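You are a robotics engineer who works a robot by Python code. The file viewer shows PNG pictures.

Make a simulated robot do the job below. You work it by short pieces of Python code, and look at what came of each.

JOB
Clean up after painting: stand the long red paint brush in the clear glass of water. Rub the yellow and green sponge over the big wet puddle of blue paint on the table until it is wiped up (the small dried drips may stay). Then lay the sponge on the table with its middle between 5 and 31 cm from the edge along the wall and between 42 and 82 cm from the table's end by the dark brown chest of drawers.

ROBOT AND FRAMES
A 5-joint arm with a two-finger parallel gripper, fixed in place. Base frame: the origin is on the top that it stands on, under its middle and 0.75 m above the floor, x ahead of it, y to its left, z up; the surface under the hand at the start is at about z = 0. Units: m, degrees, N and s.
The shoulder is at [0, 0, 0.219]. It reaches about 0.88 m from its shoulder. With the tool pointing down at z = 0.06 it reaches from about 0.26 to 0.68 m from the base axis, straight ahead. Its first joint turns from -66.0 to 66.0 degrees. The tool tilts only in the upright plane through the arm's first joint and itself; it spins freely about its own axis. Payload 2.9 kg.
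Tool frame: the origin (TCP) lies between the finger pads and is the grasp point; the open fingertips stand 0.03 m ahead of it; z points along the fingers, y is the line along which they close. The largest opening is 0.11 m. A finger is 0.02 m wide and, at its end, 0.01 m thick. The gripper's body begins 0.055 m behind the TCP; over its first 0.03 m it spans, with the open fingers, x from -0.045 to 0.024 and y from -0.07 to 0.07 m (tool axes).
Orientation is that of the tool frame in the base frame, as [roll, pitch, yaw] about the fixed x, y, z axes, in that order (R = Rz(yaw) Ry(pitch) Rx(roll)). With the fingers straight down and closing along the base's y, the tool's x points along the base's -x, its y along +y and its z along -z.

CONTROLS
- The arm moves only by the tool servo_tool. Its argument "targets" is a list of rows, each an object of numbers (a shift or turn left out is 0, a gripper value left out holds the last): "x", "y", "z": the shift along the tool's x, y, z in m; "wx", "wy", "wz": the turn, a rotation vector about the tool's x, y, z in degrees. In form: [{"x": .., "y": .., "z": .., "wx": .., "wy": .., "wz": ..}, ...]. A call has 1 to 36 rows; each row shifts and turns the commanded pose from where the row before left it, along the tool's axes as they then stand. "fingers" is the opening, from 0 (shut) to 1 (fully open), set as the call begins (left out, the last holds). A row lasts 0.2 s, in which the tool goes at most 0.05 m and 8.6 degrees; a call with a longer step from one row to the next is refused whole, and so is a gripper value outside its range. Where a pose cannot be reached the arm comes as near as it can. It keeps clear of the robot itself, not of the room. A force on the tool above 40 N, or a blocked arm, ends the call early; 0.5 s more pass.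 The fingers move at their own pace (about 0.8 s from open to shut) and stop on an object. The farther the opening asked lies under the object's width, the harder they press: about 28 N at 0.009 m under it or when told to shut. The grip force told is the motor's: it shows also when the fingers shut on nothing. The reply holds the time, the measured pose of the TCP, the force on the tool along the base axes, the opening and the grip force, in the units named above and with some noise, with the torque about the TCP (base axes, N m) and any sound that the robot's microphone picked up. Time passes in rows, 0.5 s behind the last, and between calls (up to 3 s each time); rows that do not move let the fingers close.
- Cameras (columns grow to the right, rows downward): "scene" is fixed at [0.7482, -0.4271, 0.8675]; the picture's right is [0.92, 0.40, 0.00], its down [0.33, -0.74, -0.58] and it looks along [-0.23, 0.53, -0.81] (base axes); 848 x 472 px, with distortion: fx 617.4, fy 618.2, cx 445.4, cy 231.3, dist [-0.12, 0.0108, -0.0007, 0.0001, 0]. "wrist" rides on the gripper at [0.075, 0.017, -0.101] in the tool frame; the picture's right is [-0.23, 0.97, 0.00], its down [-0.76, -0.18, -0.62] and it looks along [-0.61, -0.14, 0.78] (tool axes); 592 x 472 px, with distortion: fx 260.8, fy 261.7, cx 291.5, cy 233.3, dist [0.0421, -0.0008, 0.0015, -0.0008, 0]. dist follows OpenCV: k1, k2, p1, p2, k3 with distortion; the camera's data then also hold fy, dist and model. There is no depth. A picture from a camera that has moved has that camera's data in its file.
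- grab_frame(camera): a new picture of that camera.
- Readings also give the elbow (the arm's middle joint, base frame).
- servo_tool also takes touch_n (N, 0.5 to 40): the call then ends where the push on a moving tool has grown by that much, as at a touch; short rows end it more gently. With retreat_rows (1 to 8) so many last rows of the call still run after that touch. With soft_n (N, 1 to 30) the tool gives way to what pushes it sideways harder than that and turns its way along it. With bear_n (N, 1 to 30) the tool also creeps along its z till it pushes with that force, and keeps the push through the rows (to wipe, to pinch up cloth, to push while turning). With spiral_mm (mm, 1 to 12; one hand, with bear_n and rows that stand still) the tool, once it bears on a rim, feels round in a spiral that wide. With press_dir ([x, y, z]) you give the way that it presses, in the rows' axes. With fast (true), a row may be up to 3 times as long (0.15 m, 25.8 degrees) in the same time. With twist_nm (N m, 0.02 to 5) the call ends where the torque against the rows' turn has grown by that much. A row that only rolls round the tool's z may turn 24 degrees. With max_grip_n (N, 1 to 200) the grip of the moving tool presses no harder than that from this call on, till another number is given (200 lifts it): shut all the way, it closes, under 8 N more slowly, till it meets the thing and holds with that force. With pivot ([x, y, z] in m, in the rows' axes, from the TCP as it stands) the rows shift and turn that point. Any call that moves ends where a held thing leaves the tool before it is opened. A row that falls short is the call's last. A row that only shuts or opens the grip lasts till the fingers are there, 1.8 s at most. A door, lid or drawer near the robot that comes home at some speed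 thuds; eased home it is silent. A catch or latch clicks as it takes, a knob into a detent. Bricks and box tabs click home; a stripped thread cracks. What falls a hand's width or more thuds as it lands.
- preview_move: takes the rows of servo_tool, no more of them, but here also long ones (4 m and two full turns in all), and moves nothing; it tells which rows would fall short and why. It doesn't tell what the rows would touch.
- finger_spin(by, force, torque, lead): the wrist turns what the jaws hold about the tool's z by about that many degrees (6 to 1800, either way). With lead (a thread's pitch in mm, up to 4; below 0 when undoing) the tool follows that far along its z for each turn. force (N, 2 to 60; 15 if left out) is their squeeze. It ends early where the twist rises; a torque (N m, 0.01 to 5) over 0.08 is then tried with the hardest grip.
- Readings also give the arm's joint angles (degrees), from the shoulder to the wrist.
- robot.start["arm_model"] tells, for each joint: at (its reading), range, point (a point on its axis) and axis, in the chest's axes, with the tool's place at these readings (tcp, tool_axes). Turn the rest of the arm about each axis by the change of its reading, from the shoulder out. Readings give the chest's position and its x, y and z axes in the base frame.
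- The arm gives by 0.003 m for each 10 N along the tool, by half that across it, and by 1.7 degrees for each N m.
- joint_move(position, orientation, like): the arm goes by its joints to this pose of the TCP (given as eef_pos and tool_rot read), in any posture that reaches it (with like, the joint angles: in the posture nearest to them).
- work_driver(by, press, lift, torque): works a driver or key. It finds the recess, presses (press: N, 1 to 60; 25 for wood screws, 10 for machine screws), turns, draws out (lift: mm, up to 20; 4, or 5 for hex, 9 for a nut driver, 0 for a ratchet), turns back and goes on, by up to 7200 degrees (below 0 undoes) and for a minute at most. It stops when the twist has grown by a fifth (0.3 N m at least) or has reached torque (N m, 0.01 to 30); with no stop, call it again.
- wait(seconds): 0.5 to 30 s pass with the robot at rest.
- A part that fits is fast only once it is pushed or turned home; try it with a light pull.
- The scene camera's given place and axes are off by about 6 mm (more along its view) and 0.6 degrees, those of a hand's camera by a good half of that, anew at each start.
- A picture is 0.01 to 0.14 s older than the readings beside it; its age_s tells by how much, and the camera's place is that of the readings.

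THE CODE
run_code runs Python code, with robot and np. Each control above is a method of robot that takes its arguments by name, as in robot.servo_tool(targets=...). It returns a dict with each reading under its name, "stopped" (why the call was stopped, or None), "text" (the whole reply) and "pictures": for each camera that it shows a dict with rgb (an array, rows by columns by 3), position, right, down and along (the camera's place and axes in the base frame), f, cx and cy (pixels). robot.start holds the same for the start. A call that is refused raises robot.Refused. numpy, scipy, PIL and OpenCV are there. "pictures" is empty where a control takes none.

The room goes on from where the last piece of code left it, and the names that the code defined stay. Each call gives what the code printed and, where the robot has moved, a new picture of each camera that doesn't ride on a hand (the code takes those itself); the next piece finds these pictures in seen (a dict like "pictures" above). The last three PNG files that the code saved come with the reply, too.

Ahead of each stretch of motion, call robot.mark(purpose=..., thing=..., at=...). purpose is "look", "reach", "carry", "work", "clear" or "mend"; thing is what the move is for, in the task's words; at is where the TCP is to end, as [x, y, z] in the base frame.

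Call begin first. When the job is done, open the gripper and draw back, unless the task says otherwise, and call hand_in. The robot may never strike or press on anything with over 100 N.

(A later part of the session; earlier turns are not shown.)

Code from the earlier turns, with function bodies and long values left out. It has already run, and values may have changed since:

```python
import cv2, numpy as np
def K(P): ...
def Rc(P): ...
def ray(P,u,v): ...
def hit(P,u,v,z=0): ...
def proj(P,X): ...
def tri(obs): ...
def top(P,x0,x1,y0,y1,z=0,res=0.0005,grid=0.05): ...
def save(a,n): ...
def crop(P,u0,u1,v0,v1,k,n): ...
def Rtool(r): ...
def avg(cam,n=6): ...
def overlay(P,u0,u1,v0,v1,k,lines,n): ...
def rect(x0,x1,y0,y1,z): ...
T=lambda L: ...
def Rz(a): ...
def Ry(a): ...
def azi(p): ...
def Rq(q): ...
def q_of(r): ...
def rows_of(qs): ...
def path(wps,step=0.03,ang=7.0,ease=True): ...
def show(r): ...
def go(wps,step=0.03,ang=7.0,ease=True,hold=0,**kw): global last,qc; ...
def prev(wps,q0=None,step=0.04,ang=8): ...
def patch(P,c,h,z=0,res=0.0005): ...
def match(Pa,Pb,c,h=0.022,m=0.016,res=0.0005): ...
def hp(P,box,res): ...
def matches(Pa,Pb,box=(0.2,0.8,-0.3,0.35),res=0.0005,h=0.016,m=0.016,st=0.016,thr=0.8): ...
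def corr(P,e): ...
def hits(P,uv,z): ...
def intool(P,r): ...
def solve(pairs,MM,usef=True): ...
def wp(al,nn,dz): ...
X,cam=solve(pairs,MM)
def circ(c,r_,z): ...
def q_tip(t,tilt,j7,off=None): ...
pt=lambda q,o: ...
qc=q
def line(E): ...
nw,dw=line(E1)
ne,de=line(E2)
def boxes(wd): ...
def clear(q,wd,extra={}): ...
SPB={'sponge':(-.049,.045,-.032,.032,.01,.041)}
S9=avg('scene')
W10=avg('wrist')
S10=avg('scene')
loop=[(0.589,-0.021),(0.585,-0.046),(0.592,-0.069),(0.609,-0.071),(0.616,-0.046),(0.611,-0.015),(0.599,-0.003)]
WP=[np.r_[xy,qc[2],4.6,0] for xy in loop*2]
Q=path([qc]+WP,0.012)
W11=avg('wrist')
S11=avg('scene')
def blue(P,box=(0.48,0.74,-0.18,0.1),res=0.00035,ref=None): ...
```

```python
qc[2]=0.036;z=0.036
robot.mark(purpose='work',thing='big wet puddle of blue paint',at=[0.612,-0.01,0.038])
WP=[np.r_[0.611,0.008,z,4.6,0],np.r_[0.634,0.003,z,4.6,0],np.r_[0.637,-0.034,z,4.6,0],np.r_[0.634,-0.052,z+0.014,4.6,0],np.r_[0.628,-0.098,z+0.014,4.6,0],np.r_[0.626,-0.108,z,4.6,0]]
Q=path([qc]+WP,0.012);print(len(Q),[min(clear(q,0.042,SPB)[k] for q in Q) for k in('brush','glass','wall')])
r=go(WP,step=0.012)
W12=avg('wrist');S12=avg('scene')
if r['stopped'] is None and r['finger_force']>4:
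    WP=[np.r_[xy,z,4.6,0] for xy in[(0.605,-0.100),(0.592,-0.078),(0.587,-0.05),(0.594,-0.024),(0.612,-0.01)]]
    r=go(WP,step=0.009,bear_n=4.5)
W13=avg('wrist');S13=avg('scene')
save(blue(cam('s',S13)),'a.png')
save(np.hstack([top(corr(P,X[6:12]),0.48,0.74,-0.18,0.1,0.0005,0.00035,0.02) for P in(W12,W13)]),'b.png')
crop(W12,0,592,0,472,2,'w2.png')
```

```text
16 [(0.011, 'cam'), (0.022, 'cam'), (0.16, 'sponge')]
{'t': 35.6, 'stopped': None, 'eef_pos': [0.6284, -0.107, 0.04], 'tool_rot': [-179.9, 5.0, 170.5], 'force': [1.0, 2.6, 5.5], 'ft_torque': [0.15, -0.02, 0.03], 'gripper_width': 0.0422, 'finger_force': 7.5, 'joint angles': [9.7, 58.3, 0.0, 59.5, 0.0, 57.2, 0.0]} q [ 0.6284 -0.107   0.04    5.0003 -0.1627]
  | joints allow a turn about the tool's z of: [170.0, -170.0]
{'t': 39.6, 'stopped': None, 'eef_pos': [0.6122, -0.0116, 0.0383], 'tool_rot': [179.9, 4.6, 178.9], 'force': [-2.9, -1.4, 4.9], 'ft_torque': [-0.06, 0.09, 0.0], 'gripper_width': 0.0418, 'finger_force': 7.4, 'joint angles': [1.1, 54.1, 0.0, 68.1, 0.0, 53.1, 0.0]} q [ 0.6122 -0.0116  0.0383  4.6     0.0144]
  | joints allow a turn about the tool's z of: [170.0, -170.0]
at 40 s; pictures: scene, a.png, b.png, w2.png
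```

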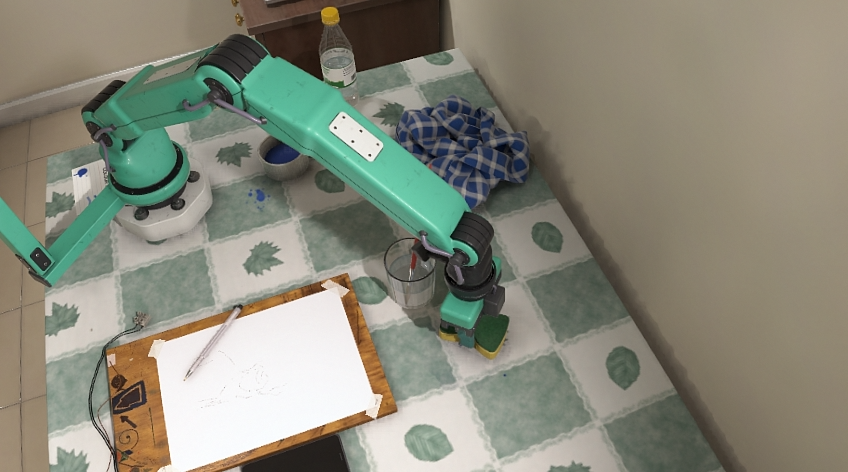

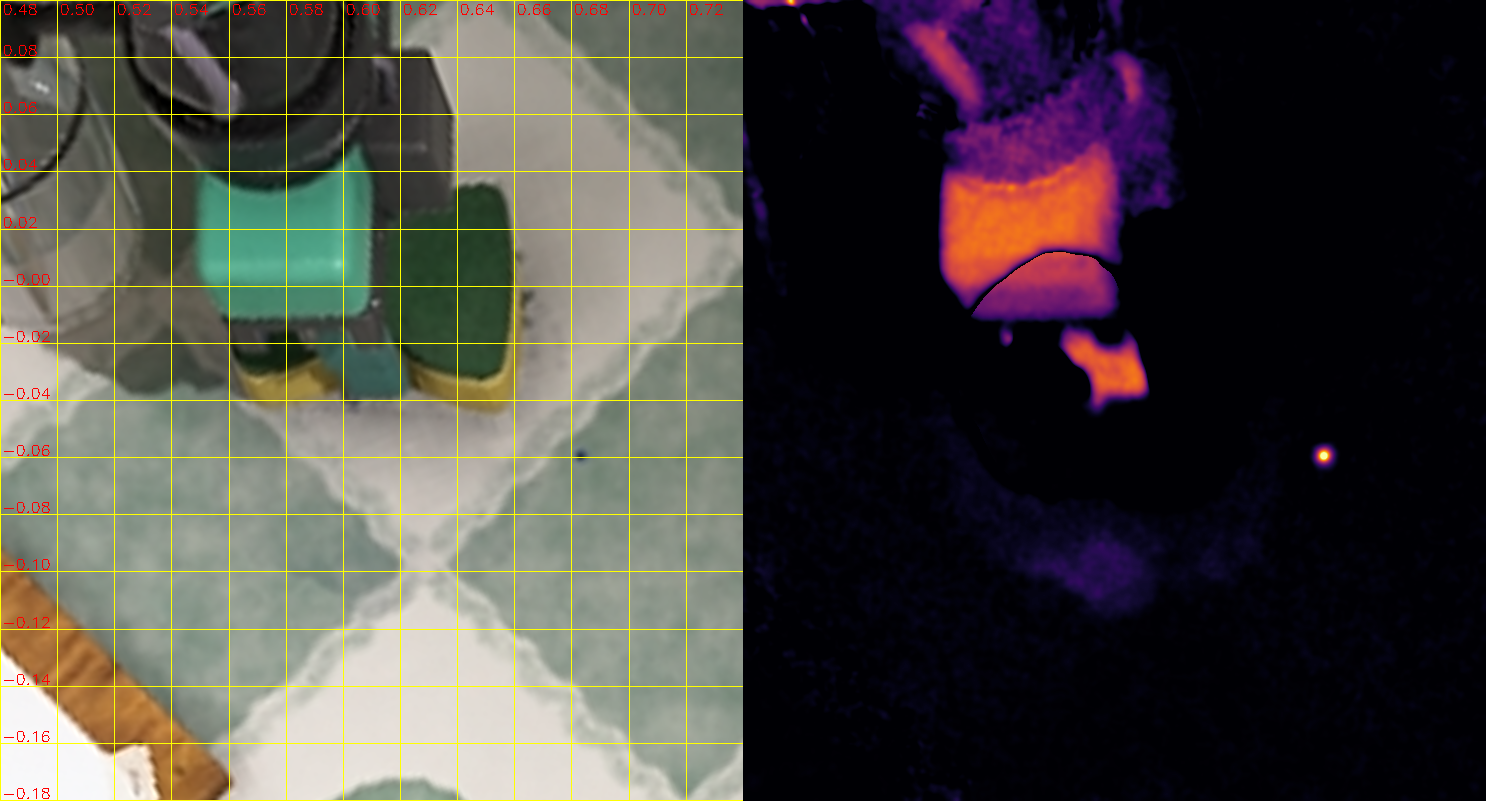

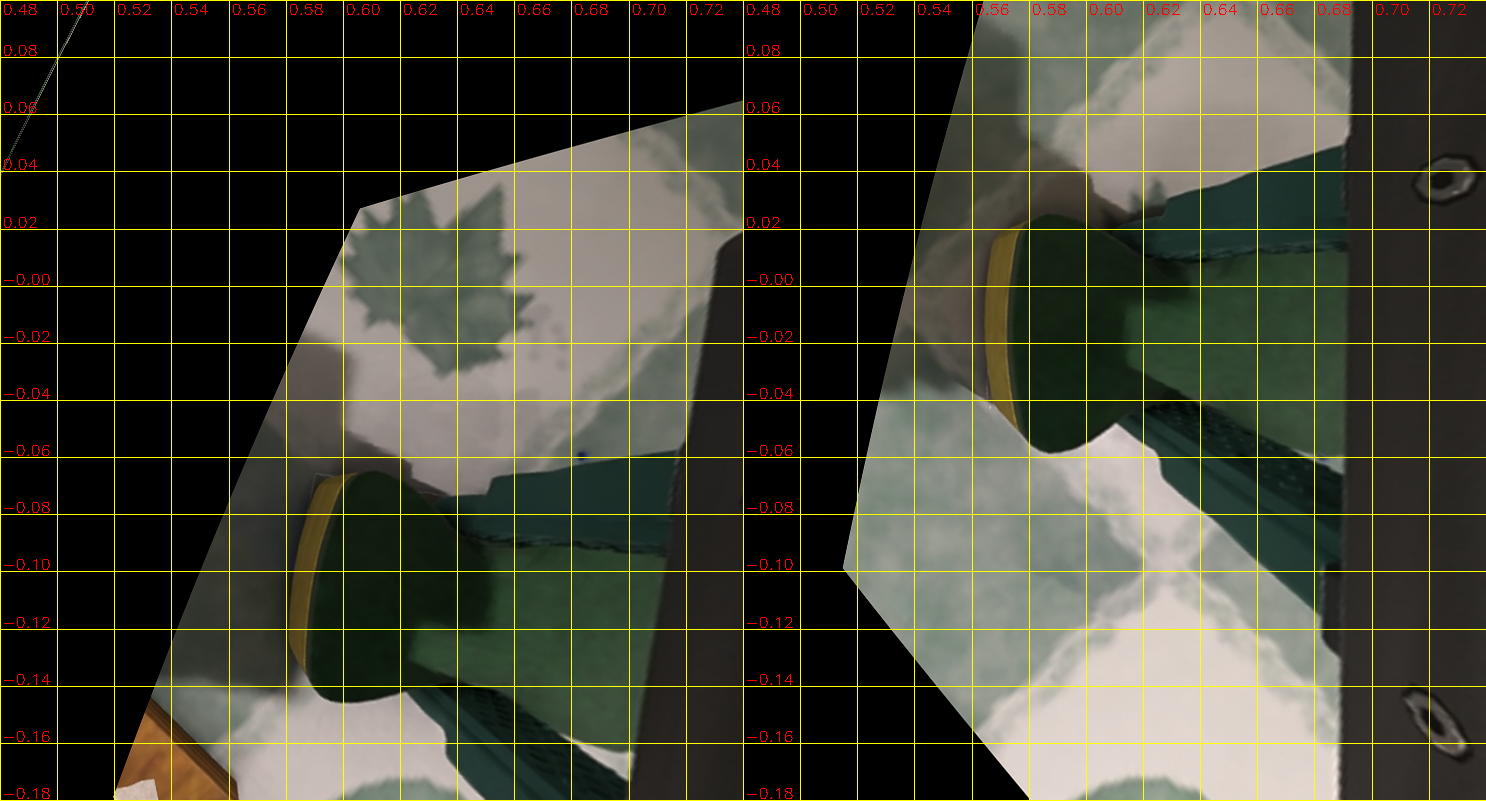

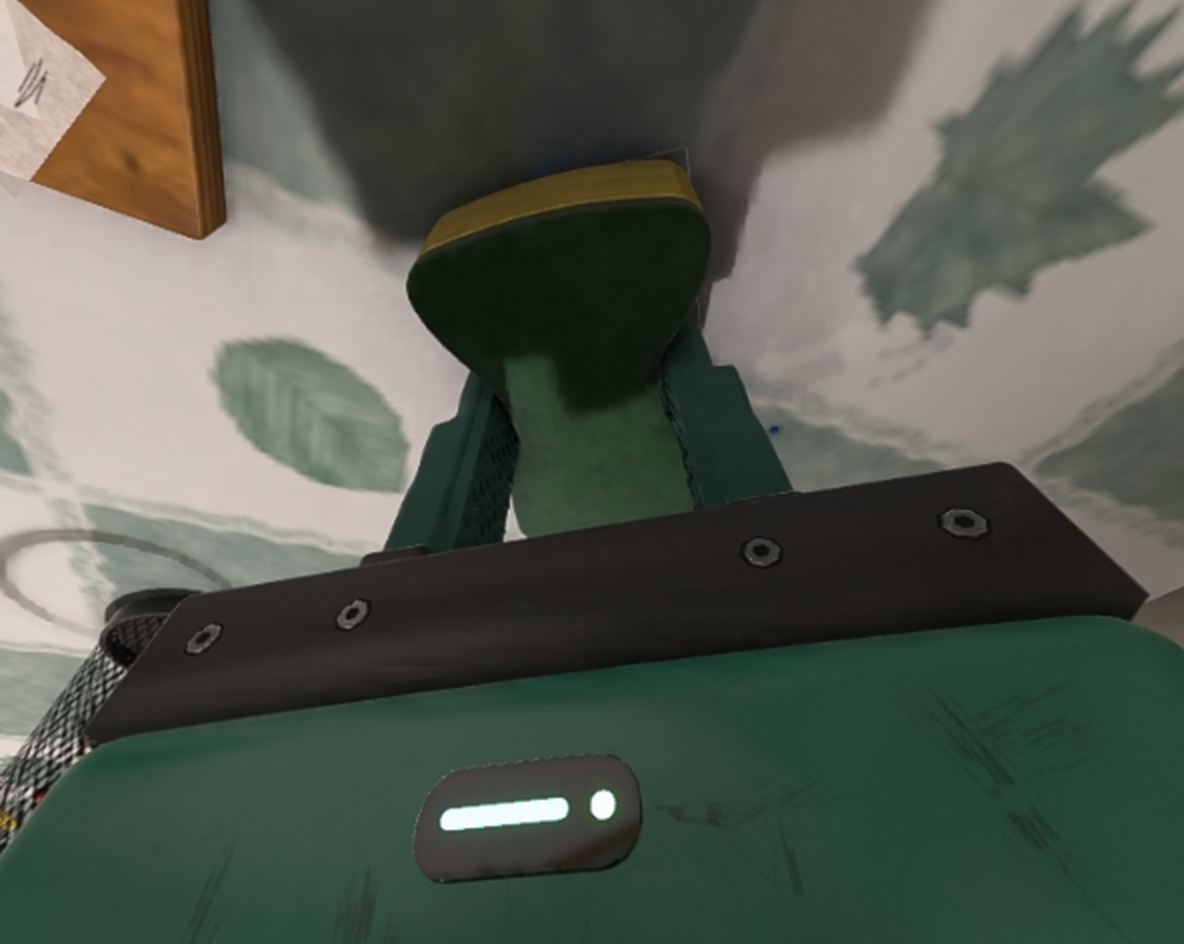

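```python
robot.mark(purpose='work',thing='big wet puddle of blue paint',at=[0.645,-0.02,0.038])
WP=[np.r_[xy,z,4.6,0] for xy in[(0.598,-0.035),(0.596,-0.08),(0.612,-0.108),(0.645,-0.098),(0.656,-0.06),(0.646,-0.018)]]
Q=path([qc]+WP,0.01);print(len(Q),[min(clear(q,0.042,SPB)[k] for q in Q) for k in('brush','glass','wall')])
r=go(WP,step=0.010,bear_n=4.5)
W14=avg('wrist');S14=avg('scene')
save(blue(cam('s',S14)),'a.png')
crop(W14,0,592,0,472,2,'w2.png');crop(S14,360,560,220,420,5,'s2.png')
```

```text
25 [(0.022, 'cam'), (0.022, 'cam'), (0.166, 'sponge')]
{'t': 44.9, 'stopped': None, 'eef_pos': [0.6471, -0.0202, 0.0399], 'tool_rot': [179.9, 4.9, 178.4], 'force': [1.5, -2.8, 4.4], 'ft_torque': [-0.08, 0.01, -0.02], 'gripper_width': 0.0418, 'finger_force': 7.4, 'joint angles': [1.9, 60.9, 0.0, 54.6, 0.0, 59.6, -0.2]} q [ 0.6471 -0.0202  0.0399  4.8996 -0.1873]
  | joints allow a turn about the tool's z of: [170.0, -170.0]
at 45 s; pictures: scene, a.png, w2.png, s2.png
```

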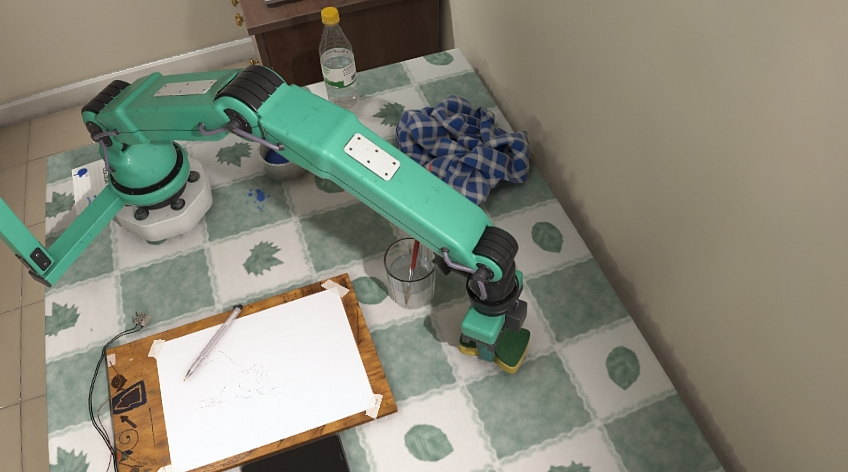

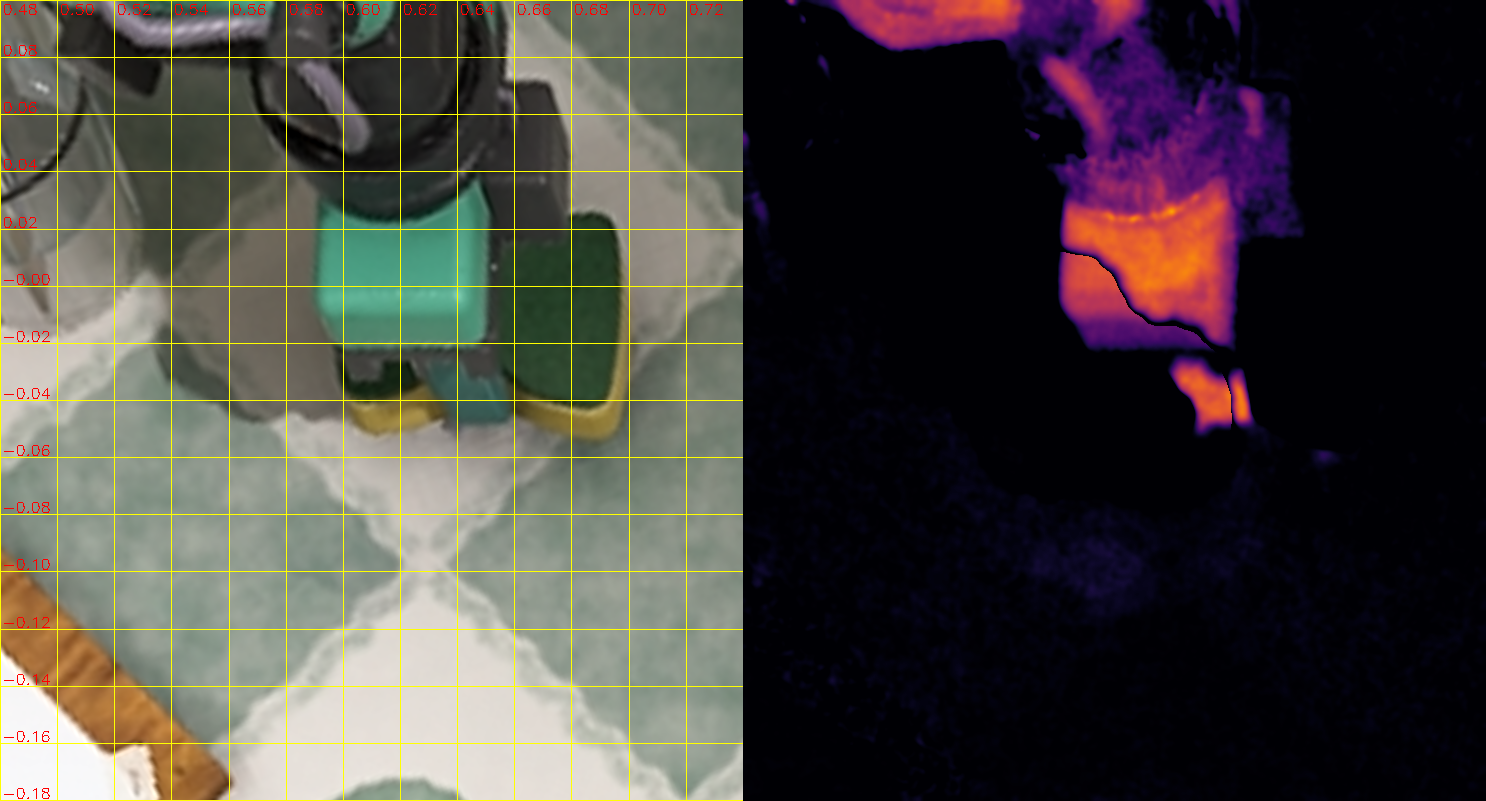

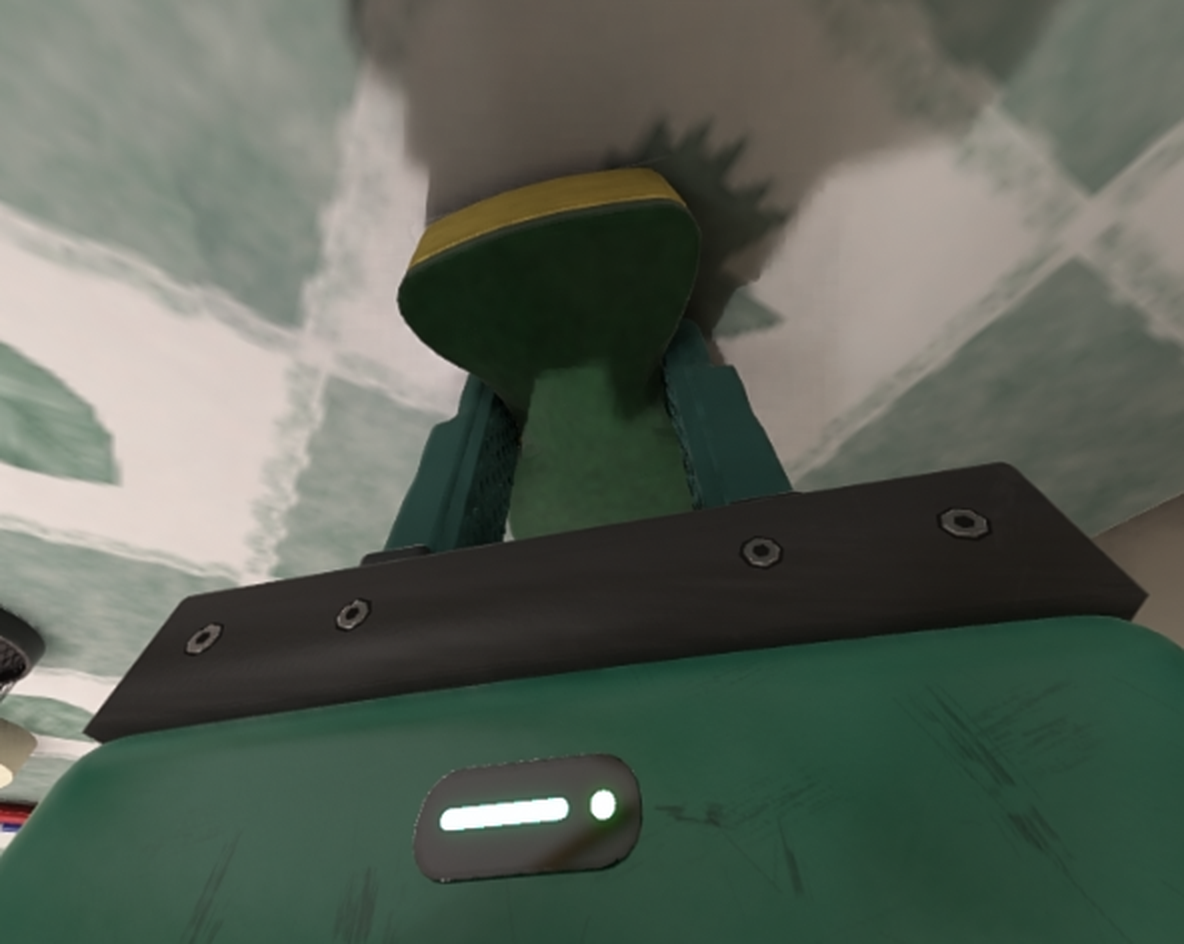

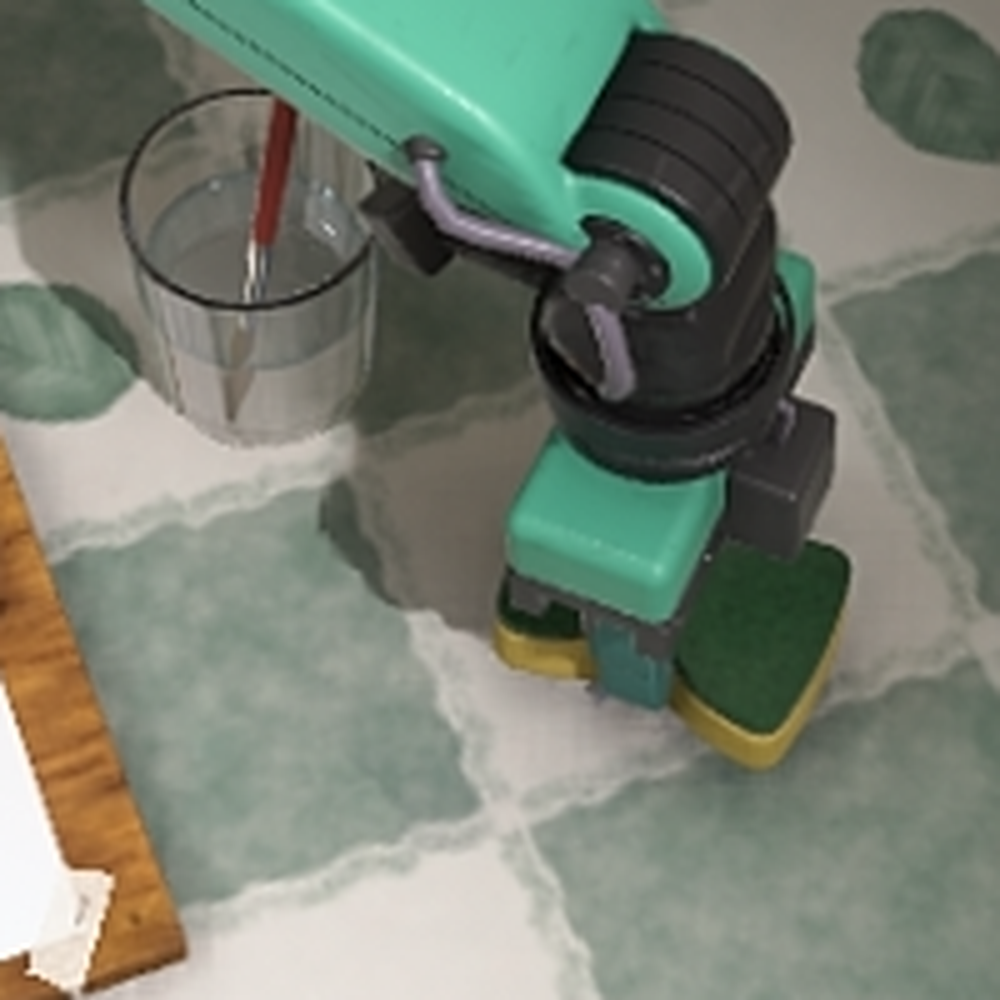

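```python
qc[2]=0.0367
robot.mark(purpose='carry',thing='yellow and green sponge',at=[0.648,0.055,0.041])
WP=[np.r_[0.647,-0.006,0.058,4.6,0],np.r_[0.648,0.044,0.058,4.6,0],np.r_[0.648,0.055,0.0398,4.6,0]]
Q=path([qc]+WP,0.01);print(len(Q),[min(clear(q,0.042,SPB)[k] for q in Q) for k in('brush','glass','wall')])
r=go(WP,step=0.016)
W15=avg('wrist');S15=avg('scene')
save(blue(cam('s',S15)),'a.png')
crop(W15,0,592,0,472,2,'w2.png');crop(S15,360,560,220,420,5,'s2.png')
```

```text
12 [(0.034, 'cam'), (0.022, 'cam'), (0.111, 'sponge')]
{'t': 47.1, 'stopped': None, 'eef_pos': [0.6496, 0.0541, 0.0411], 'tool_rot': [180.0, 4.8, -175.3], 'force': [-0.1, -1.5, 2.6], 'ft_torque': [-0.04, 0.0, 0.0], 'gripper_width': 0.0418, 'finger_force': 7.2, 'joint angles': [-4.7, 61.5, 0.0, 53.0, 0.0, 60.7, 0.1]} q [0.6496 0.0541 0.0411 4.8    0.0605]
  | joints allow a turn about the tool's z of: [170.0, -170.0]
at 47 s; pictures: scene, a.png, w2.png, s2.png
```

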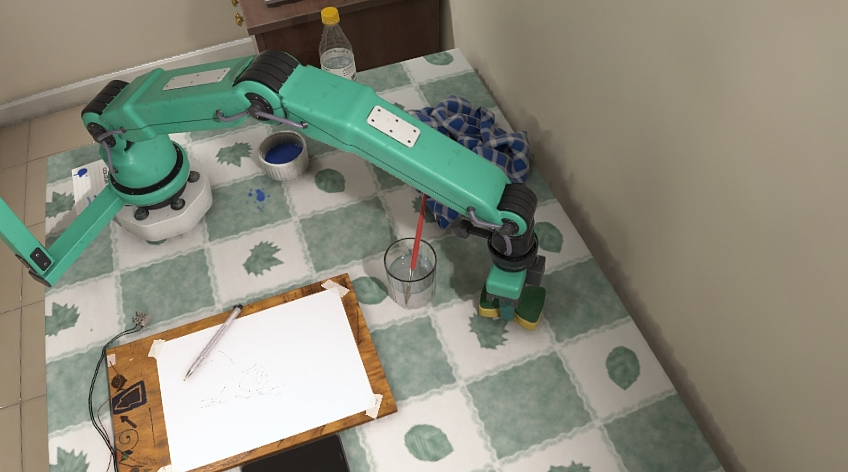

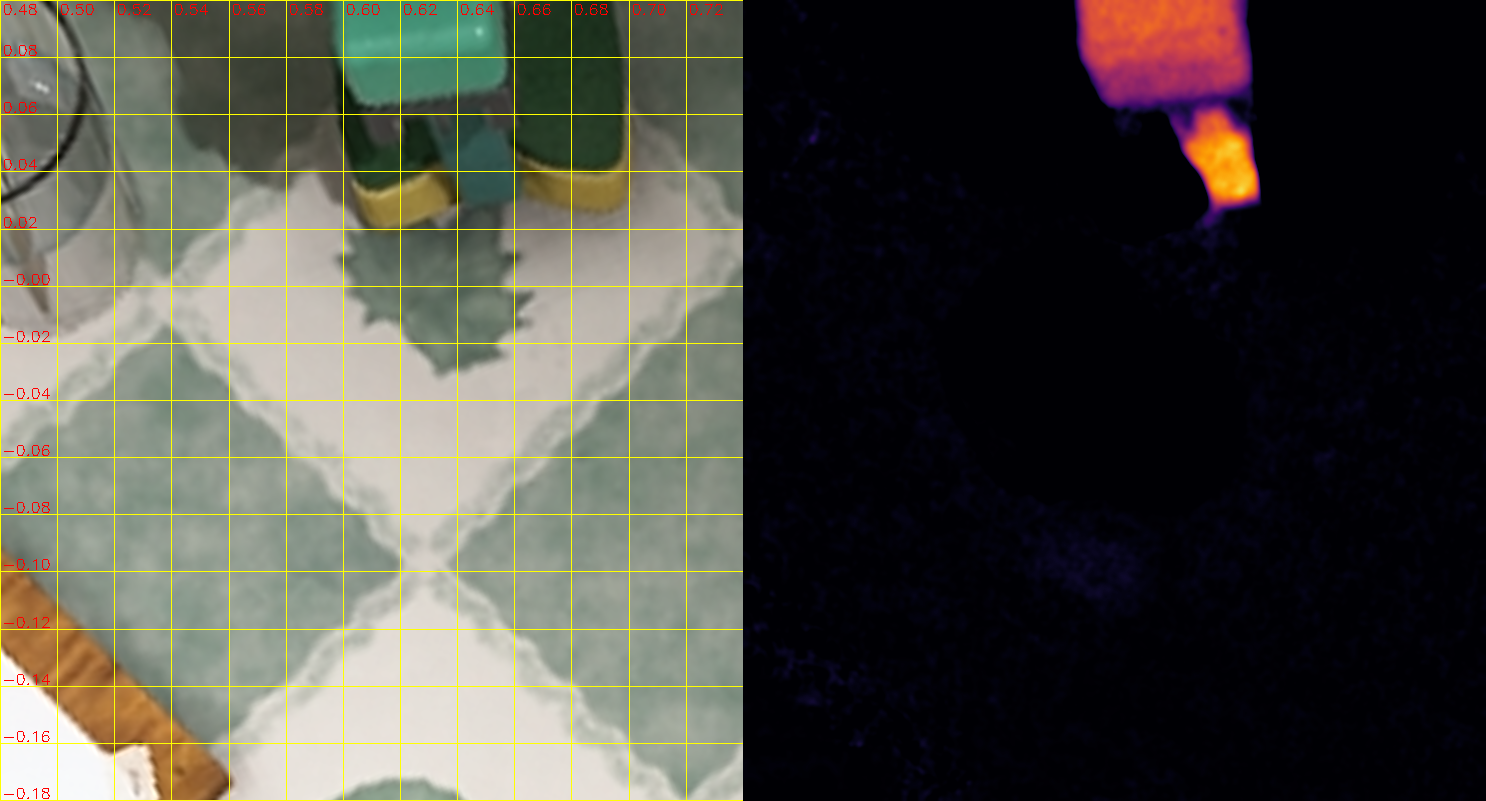

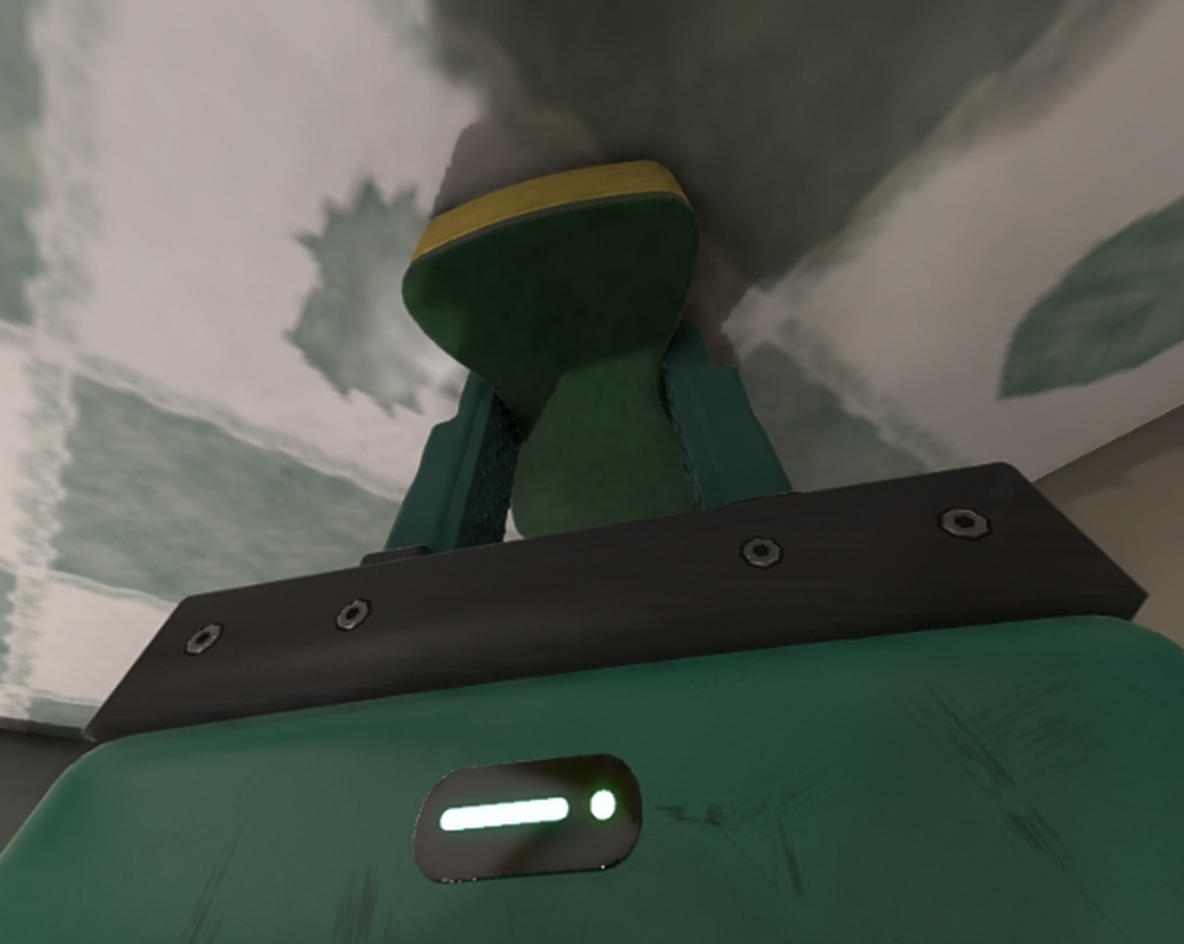

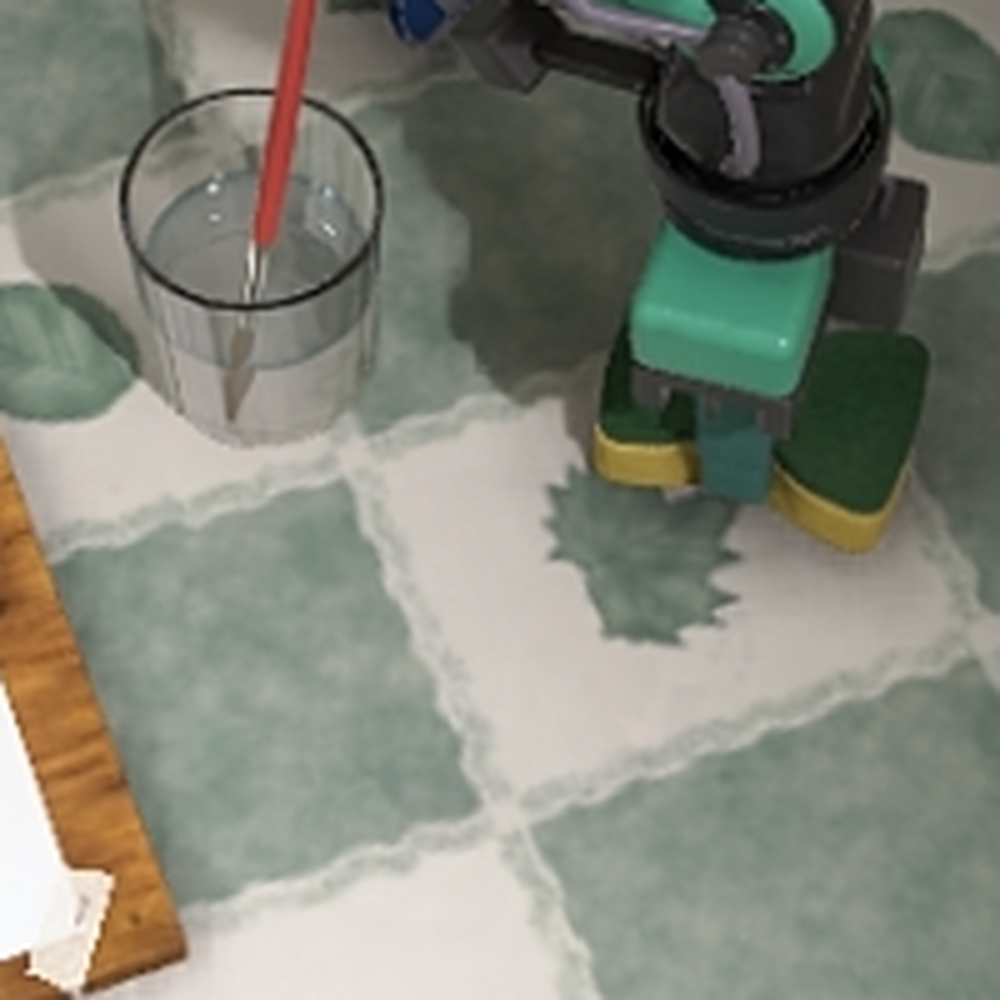

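```python
WP=[np.r_[0.645,0.054,0.095,4.6,0],np.r_[0.63,0.035,0.20,4.6,0]]
Q=path([qc]+WP,0.01);print([min(clear(q,0.1)[k] for q in Q) for k in('brush','glass','wall')]);prev(WP)
robot.mark(purpose='clear',thing='yellow and green sponge',at=[0.63,0.035,0.2])
r=robot.servo_tool(targets=[{'x':0.0}],fingers=0.9);show(r)
r=go(WP,step=0.032)
W16=avg('wrist');S16=avg('scene');Sf=cam('s',S16)
im=top(Sf,0.56,0.76,-0.03,0.14,0.0315,0.0005,0).astype(int)
m=(im[...,1]>im[...,0]*1.4)&(im[...,1]>im[...,2]*1.3)&(im[...,1]<110)
rr,cc=np.nonzero(m);c=np.array([0.56+cc.mean()*0.0005,0.14-rr.mean()*0.0005])
print('sponge',c,'from wall edge',dw-c@nw,'from end',de-c@ne)
crop(W16,0,592,0,472,2,'w2.png');crop(S16,0,848,0,472,2,'s2.png')
```

```text
[(0.034, 'cam'), (0.025, 'cam'), (0.118, 'f+')]
5 every row is in reach
{'t': 48.1, 'stopped': None, 'eef_pos': [0.6475, 0.0546, 0.0393], 'tool_rot': [180.0, 4.8, -175.3], 'force': [-0.8, 0.5, 0.0], 'ft_torque': [-0.01, -0.02, -0.01], 'gripper_width': 0.0992, 'finger_force': 0.0, 'joint angles': [-4.8, 61.7, 0.0, 53.1, 0.0, 60.5, 0.1]} q [0.6475 0.0546 0.0393 4.8    0.1196]
  | mean force: [0.04, -0.21, 1.29]
  | joints allow a turn about the tool's z of: [170.0, -170.0]
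{'t': 50.1, 'stopped': None, 'eef_pos': [0.6308, 0.035, 0.1979], 'tool_rot': [-180.0, 4.6, -176.6], 'force': [-0.1, -0.2, -0.5], 'ft_torque': [-0.01, -0.02, 0.01], 'gripper_width': 0.0992, 'finger_force': 0.0, 'joint angles': [-3.2, 48.6, 0.0, 50.1, 0.0, 76.7, -0.2]} q [ 0.6308  0.035   0.1979  4.6    -0.2235]
  | joints allow a turn about the tool's z of: [170.0, -170.0]
sponge [0.6551 0.0521] from wall edge 0.1690154093667709 from end 0.6443576034629013
at 50 s; pictures: scene, w2.png, s2.png
```

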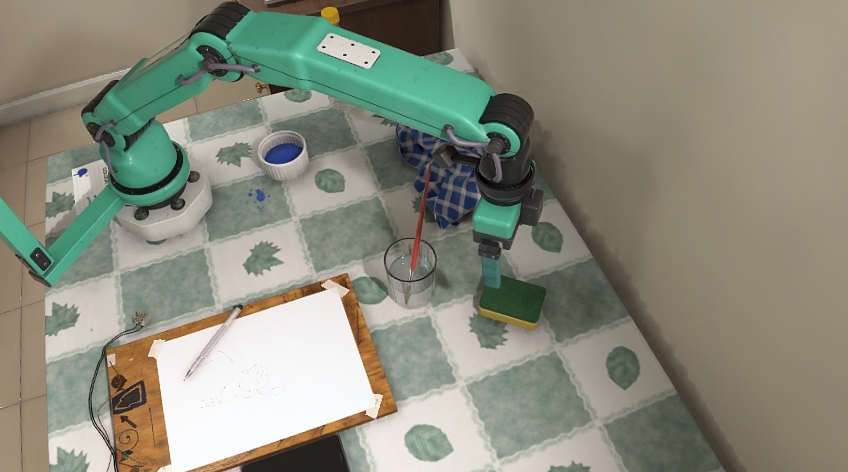

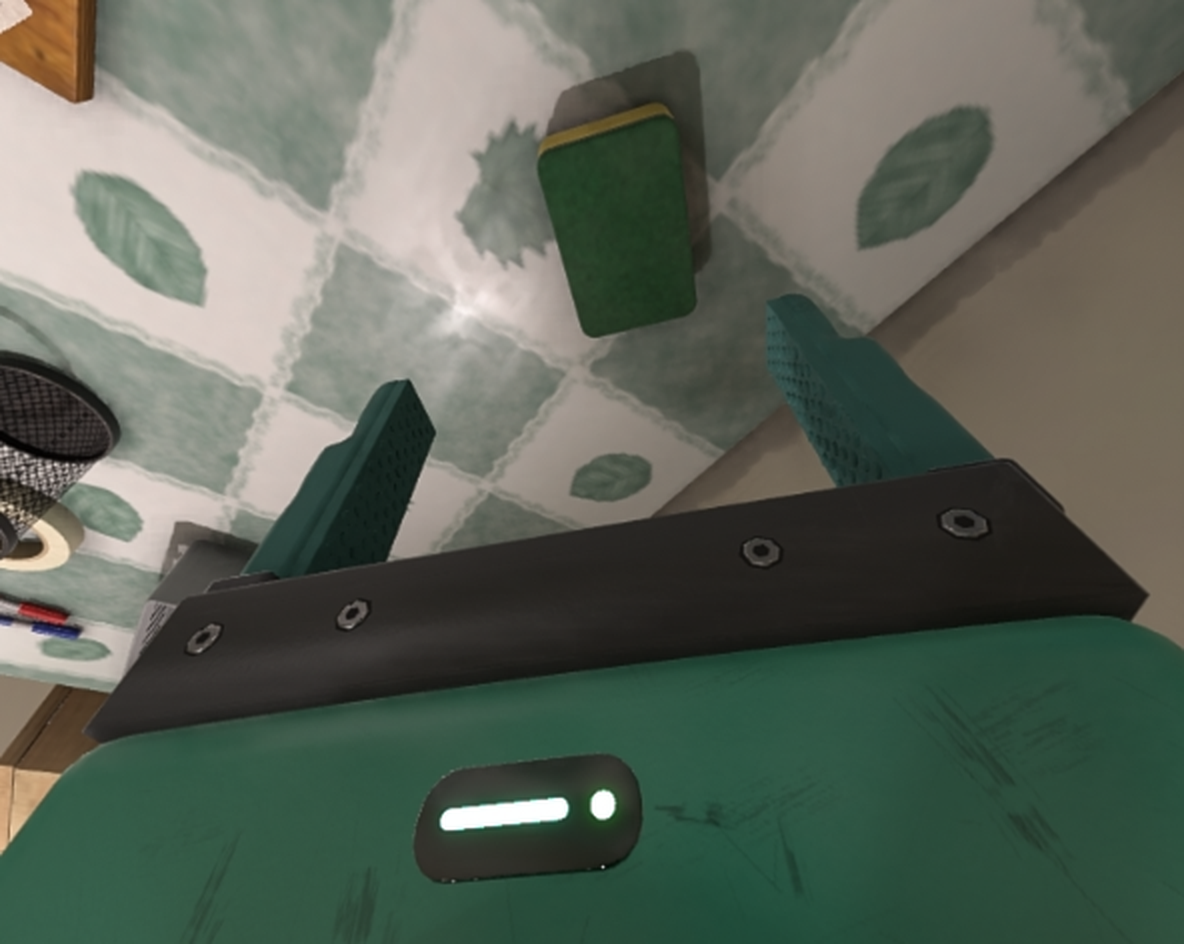

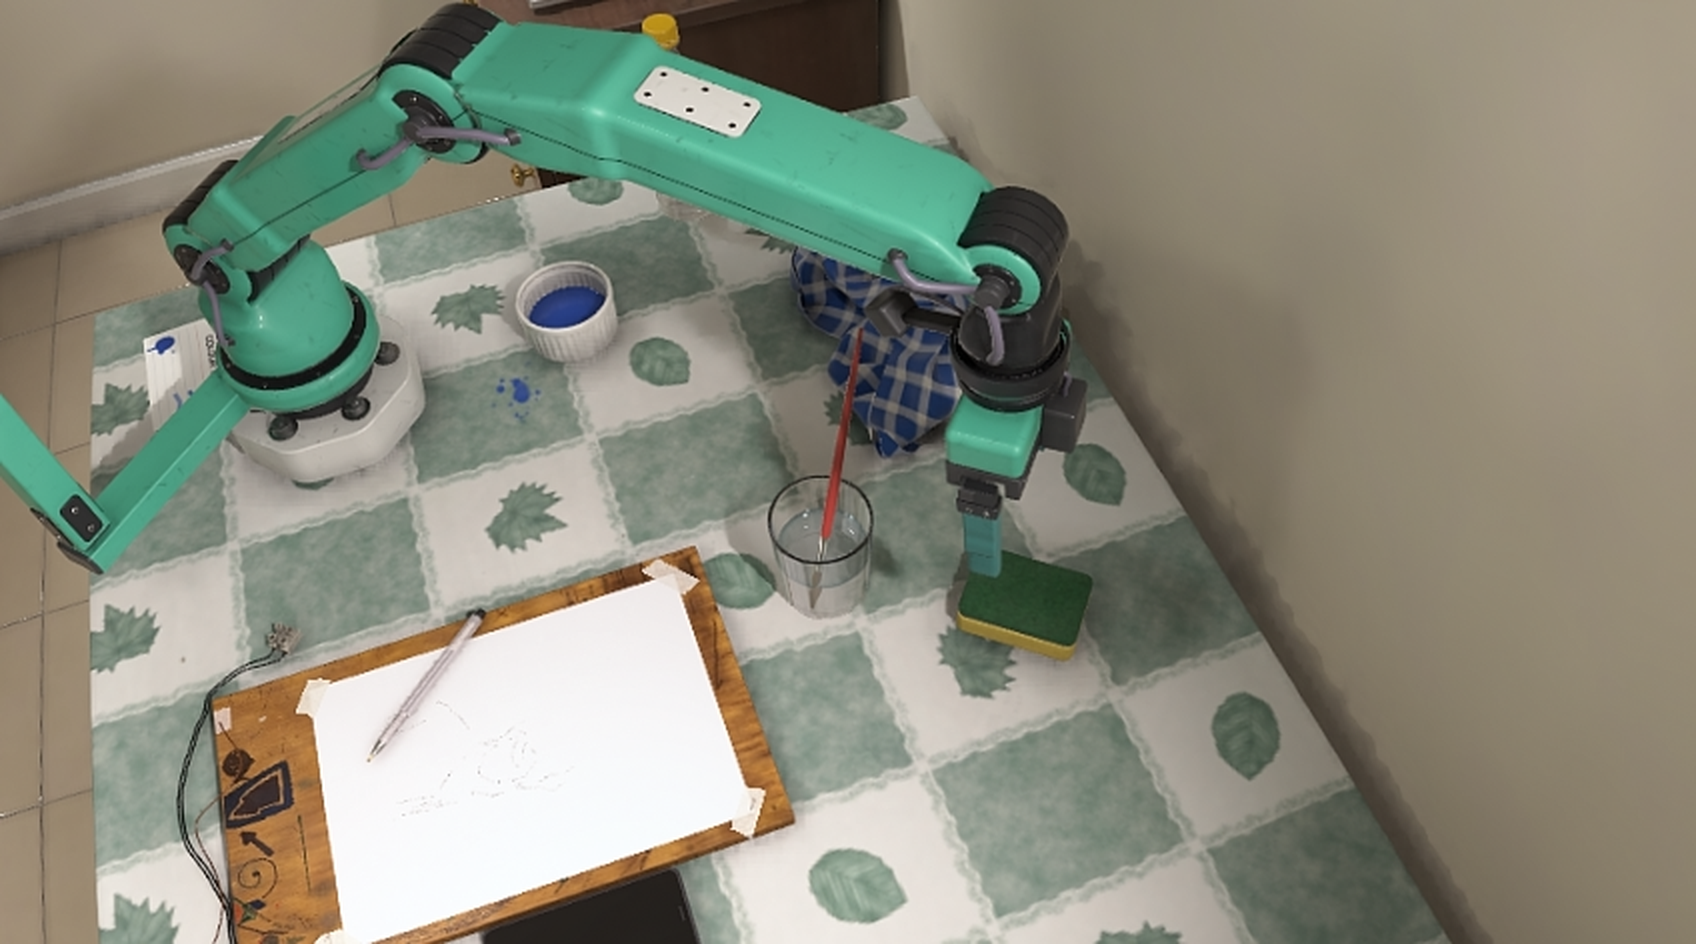

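Request:
hand_in()

```text
Handed in.
```

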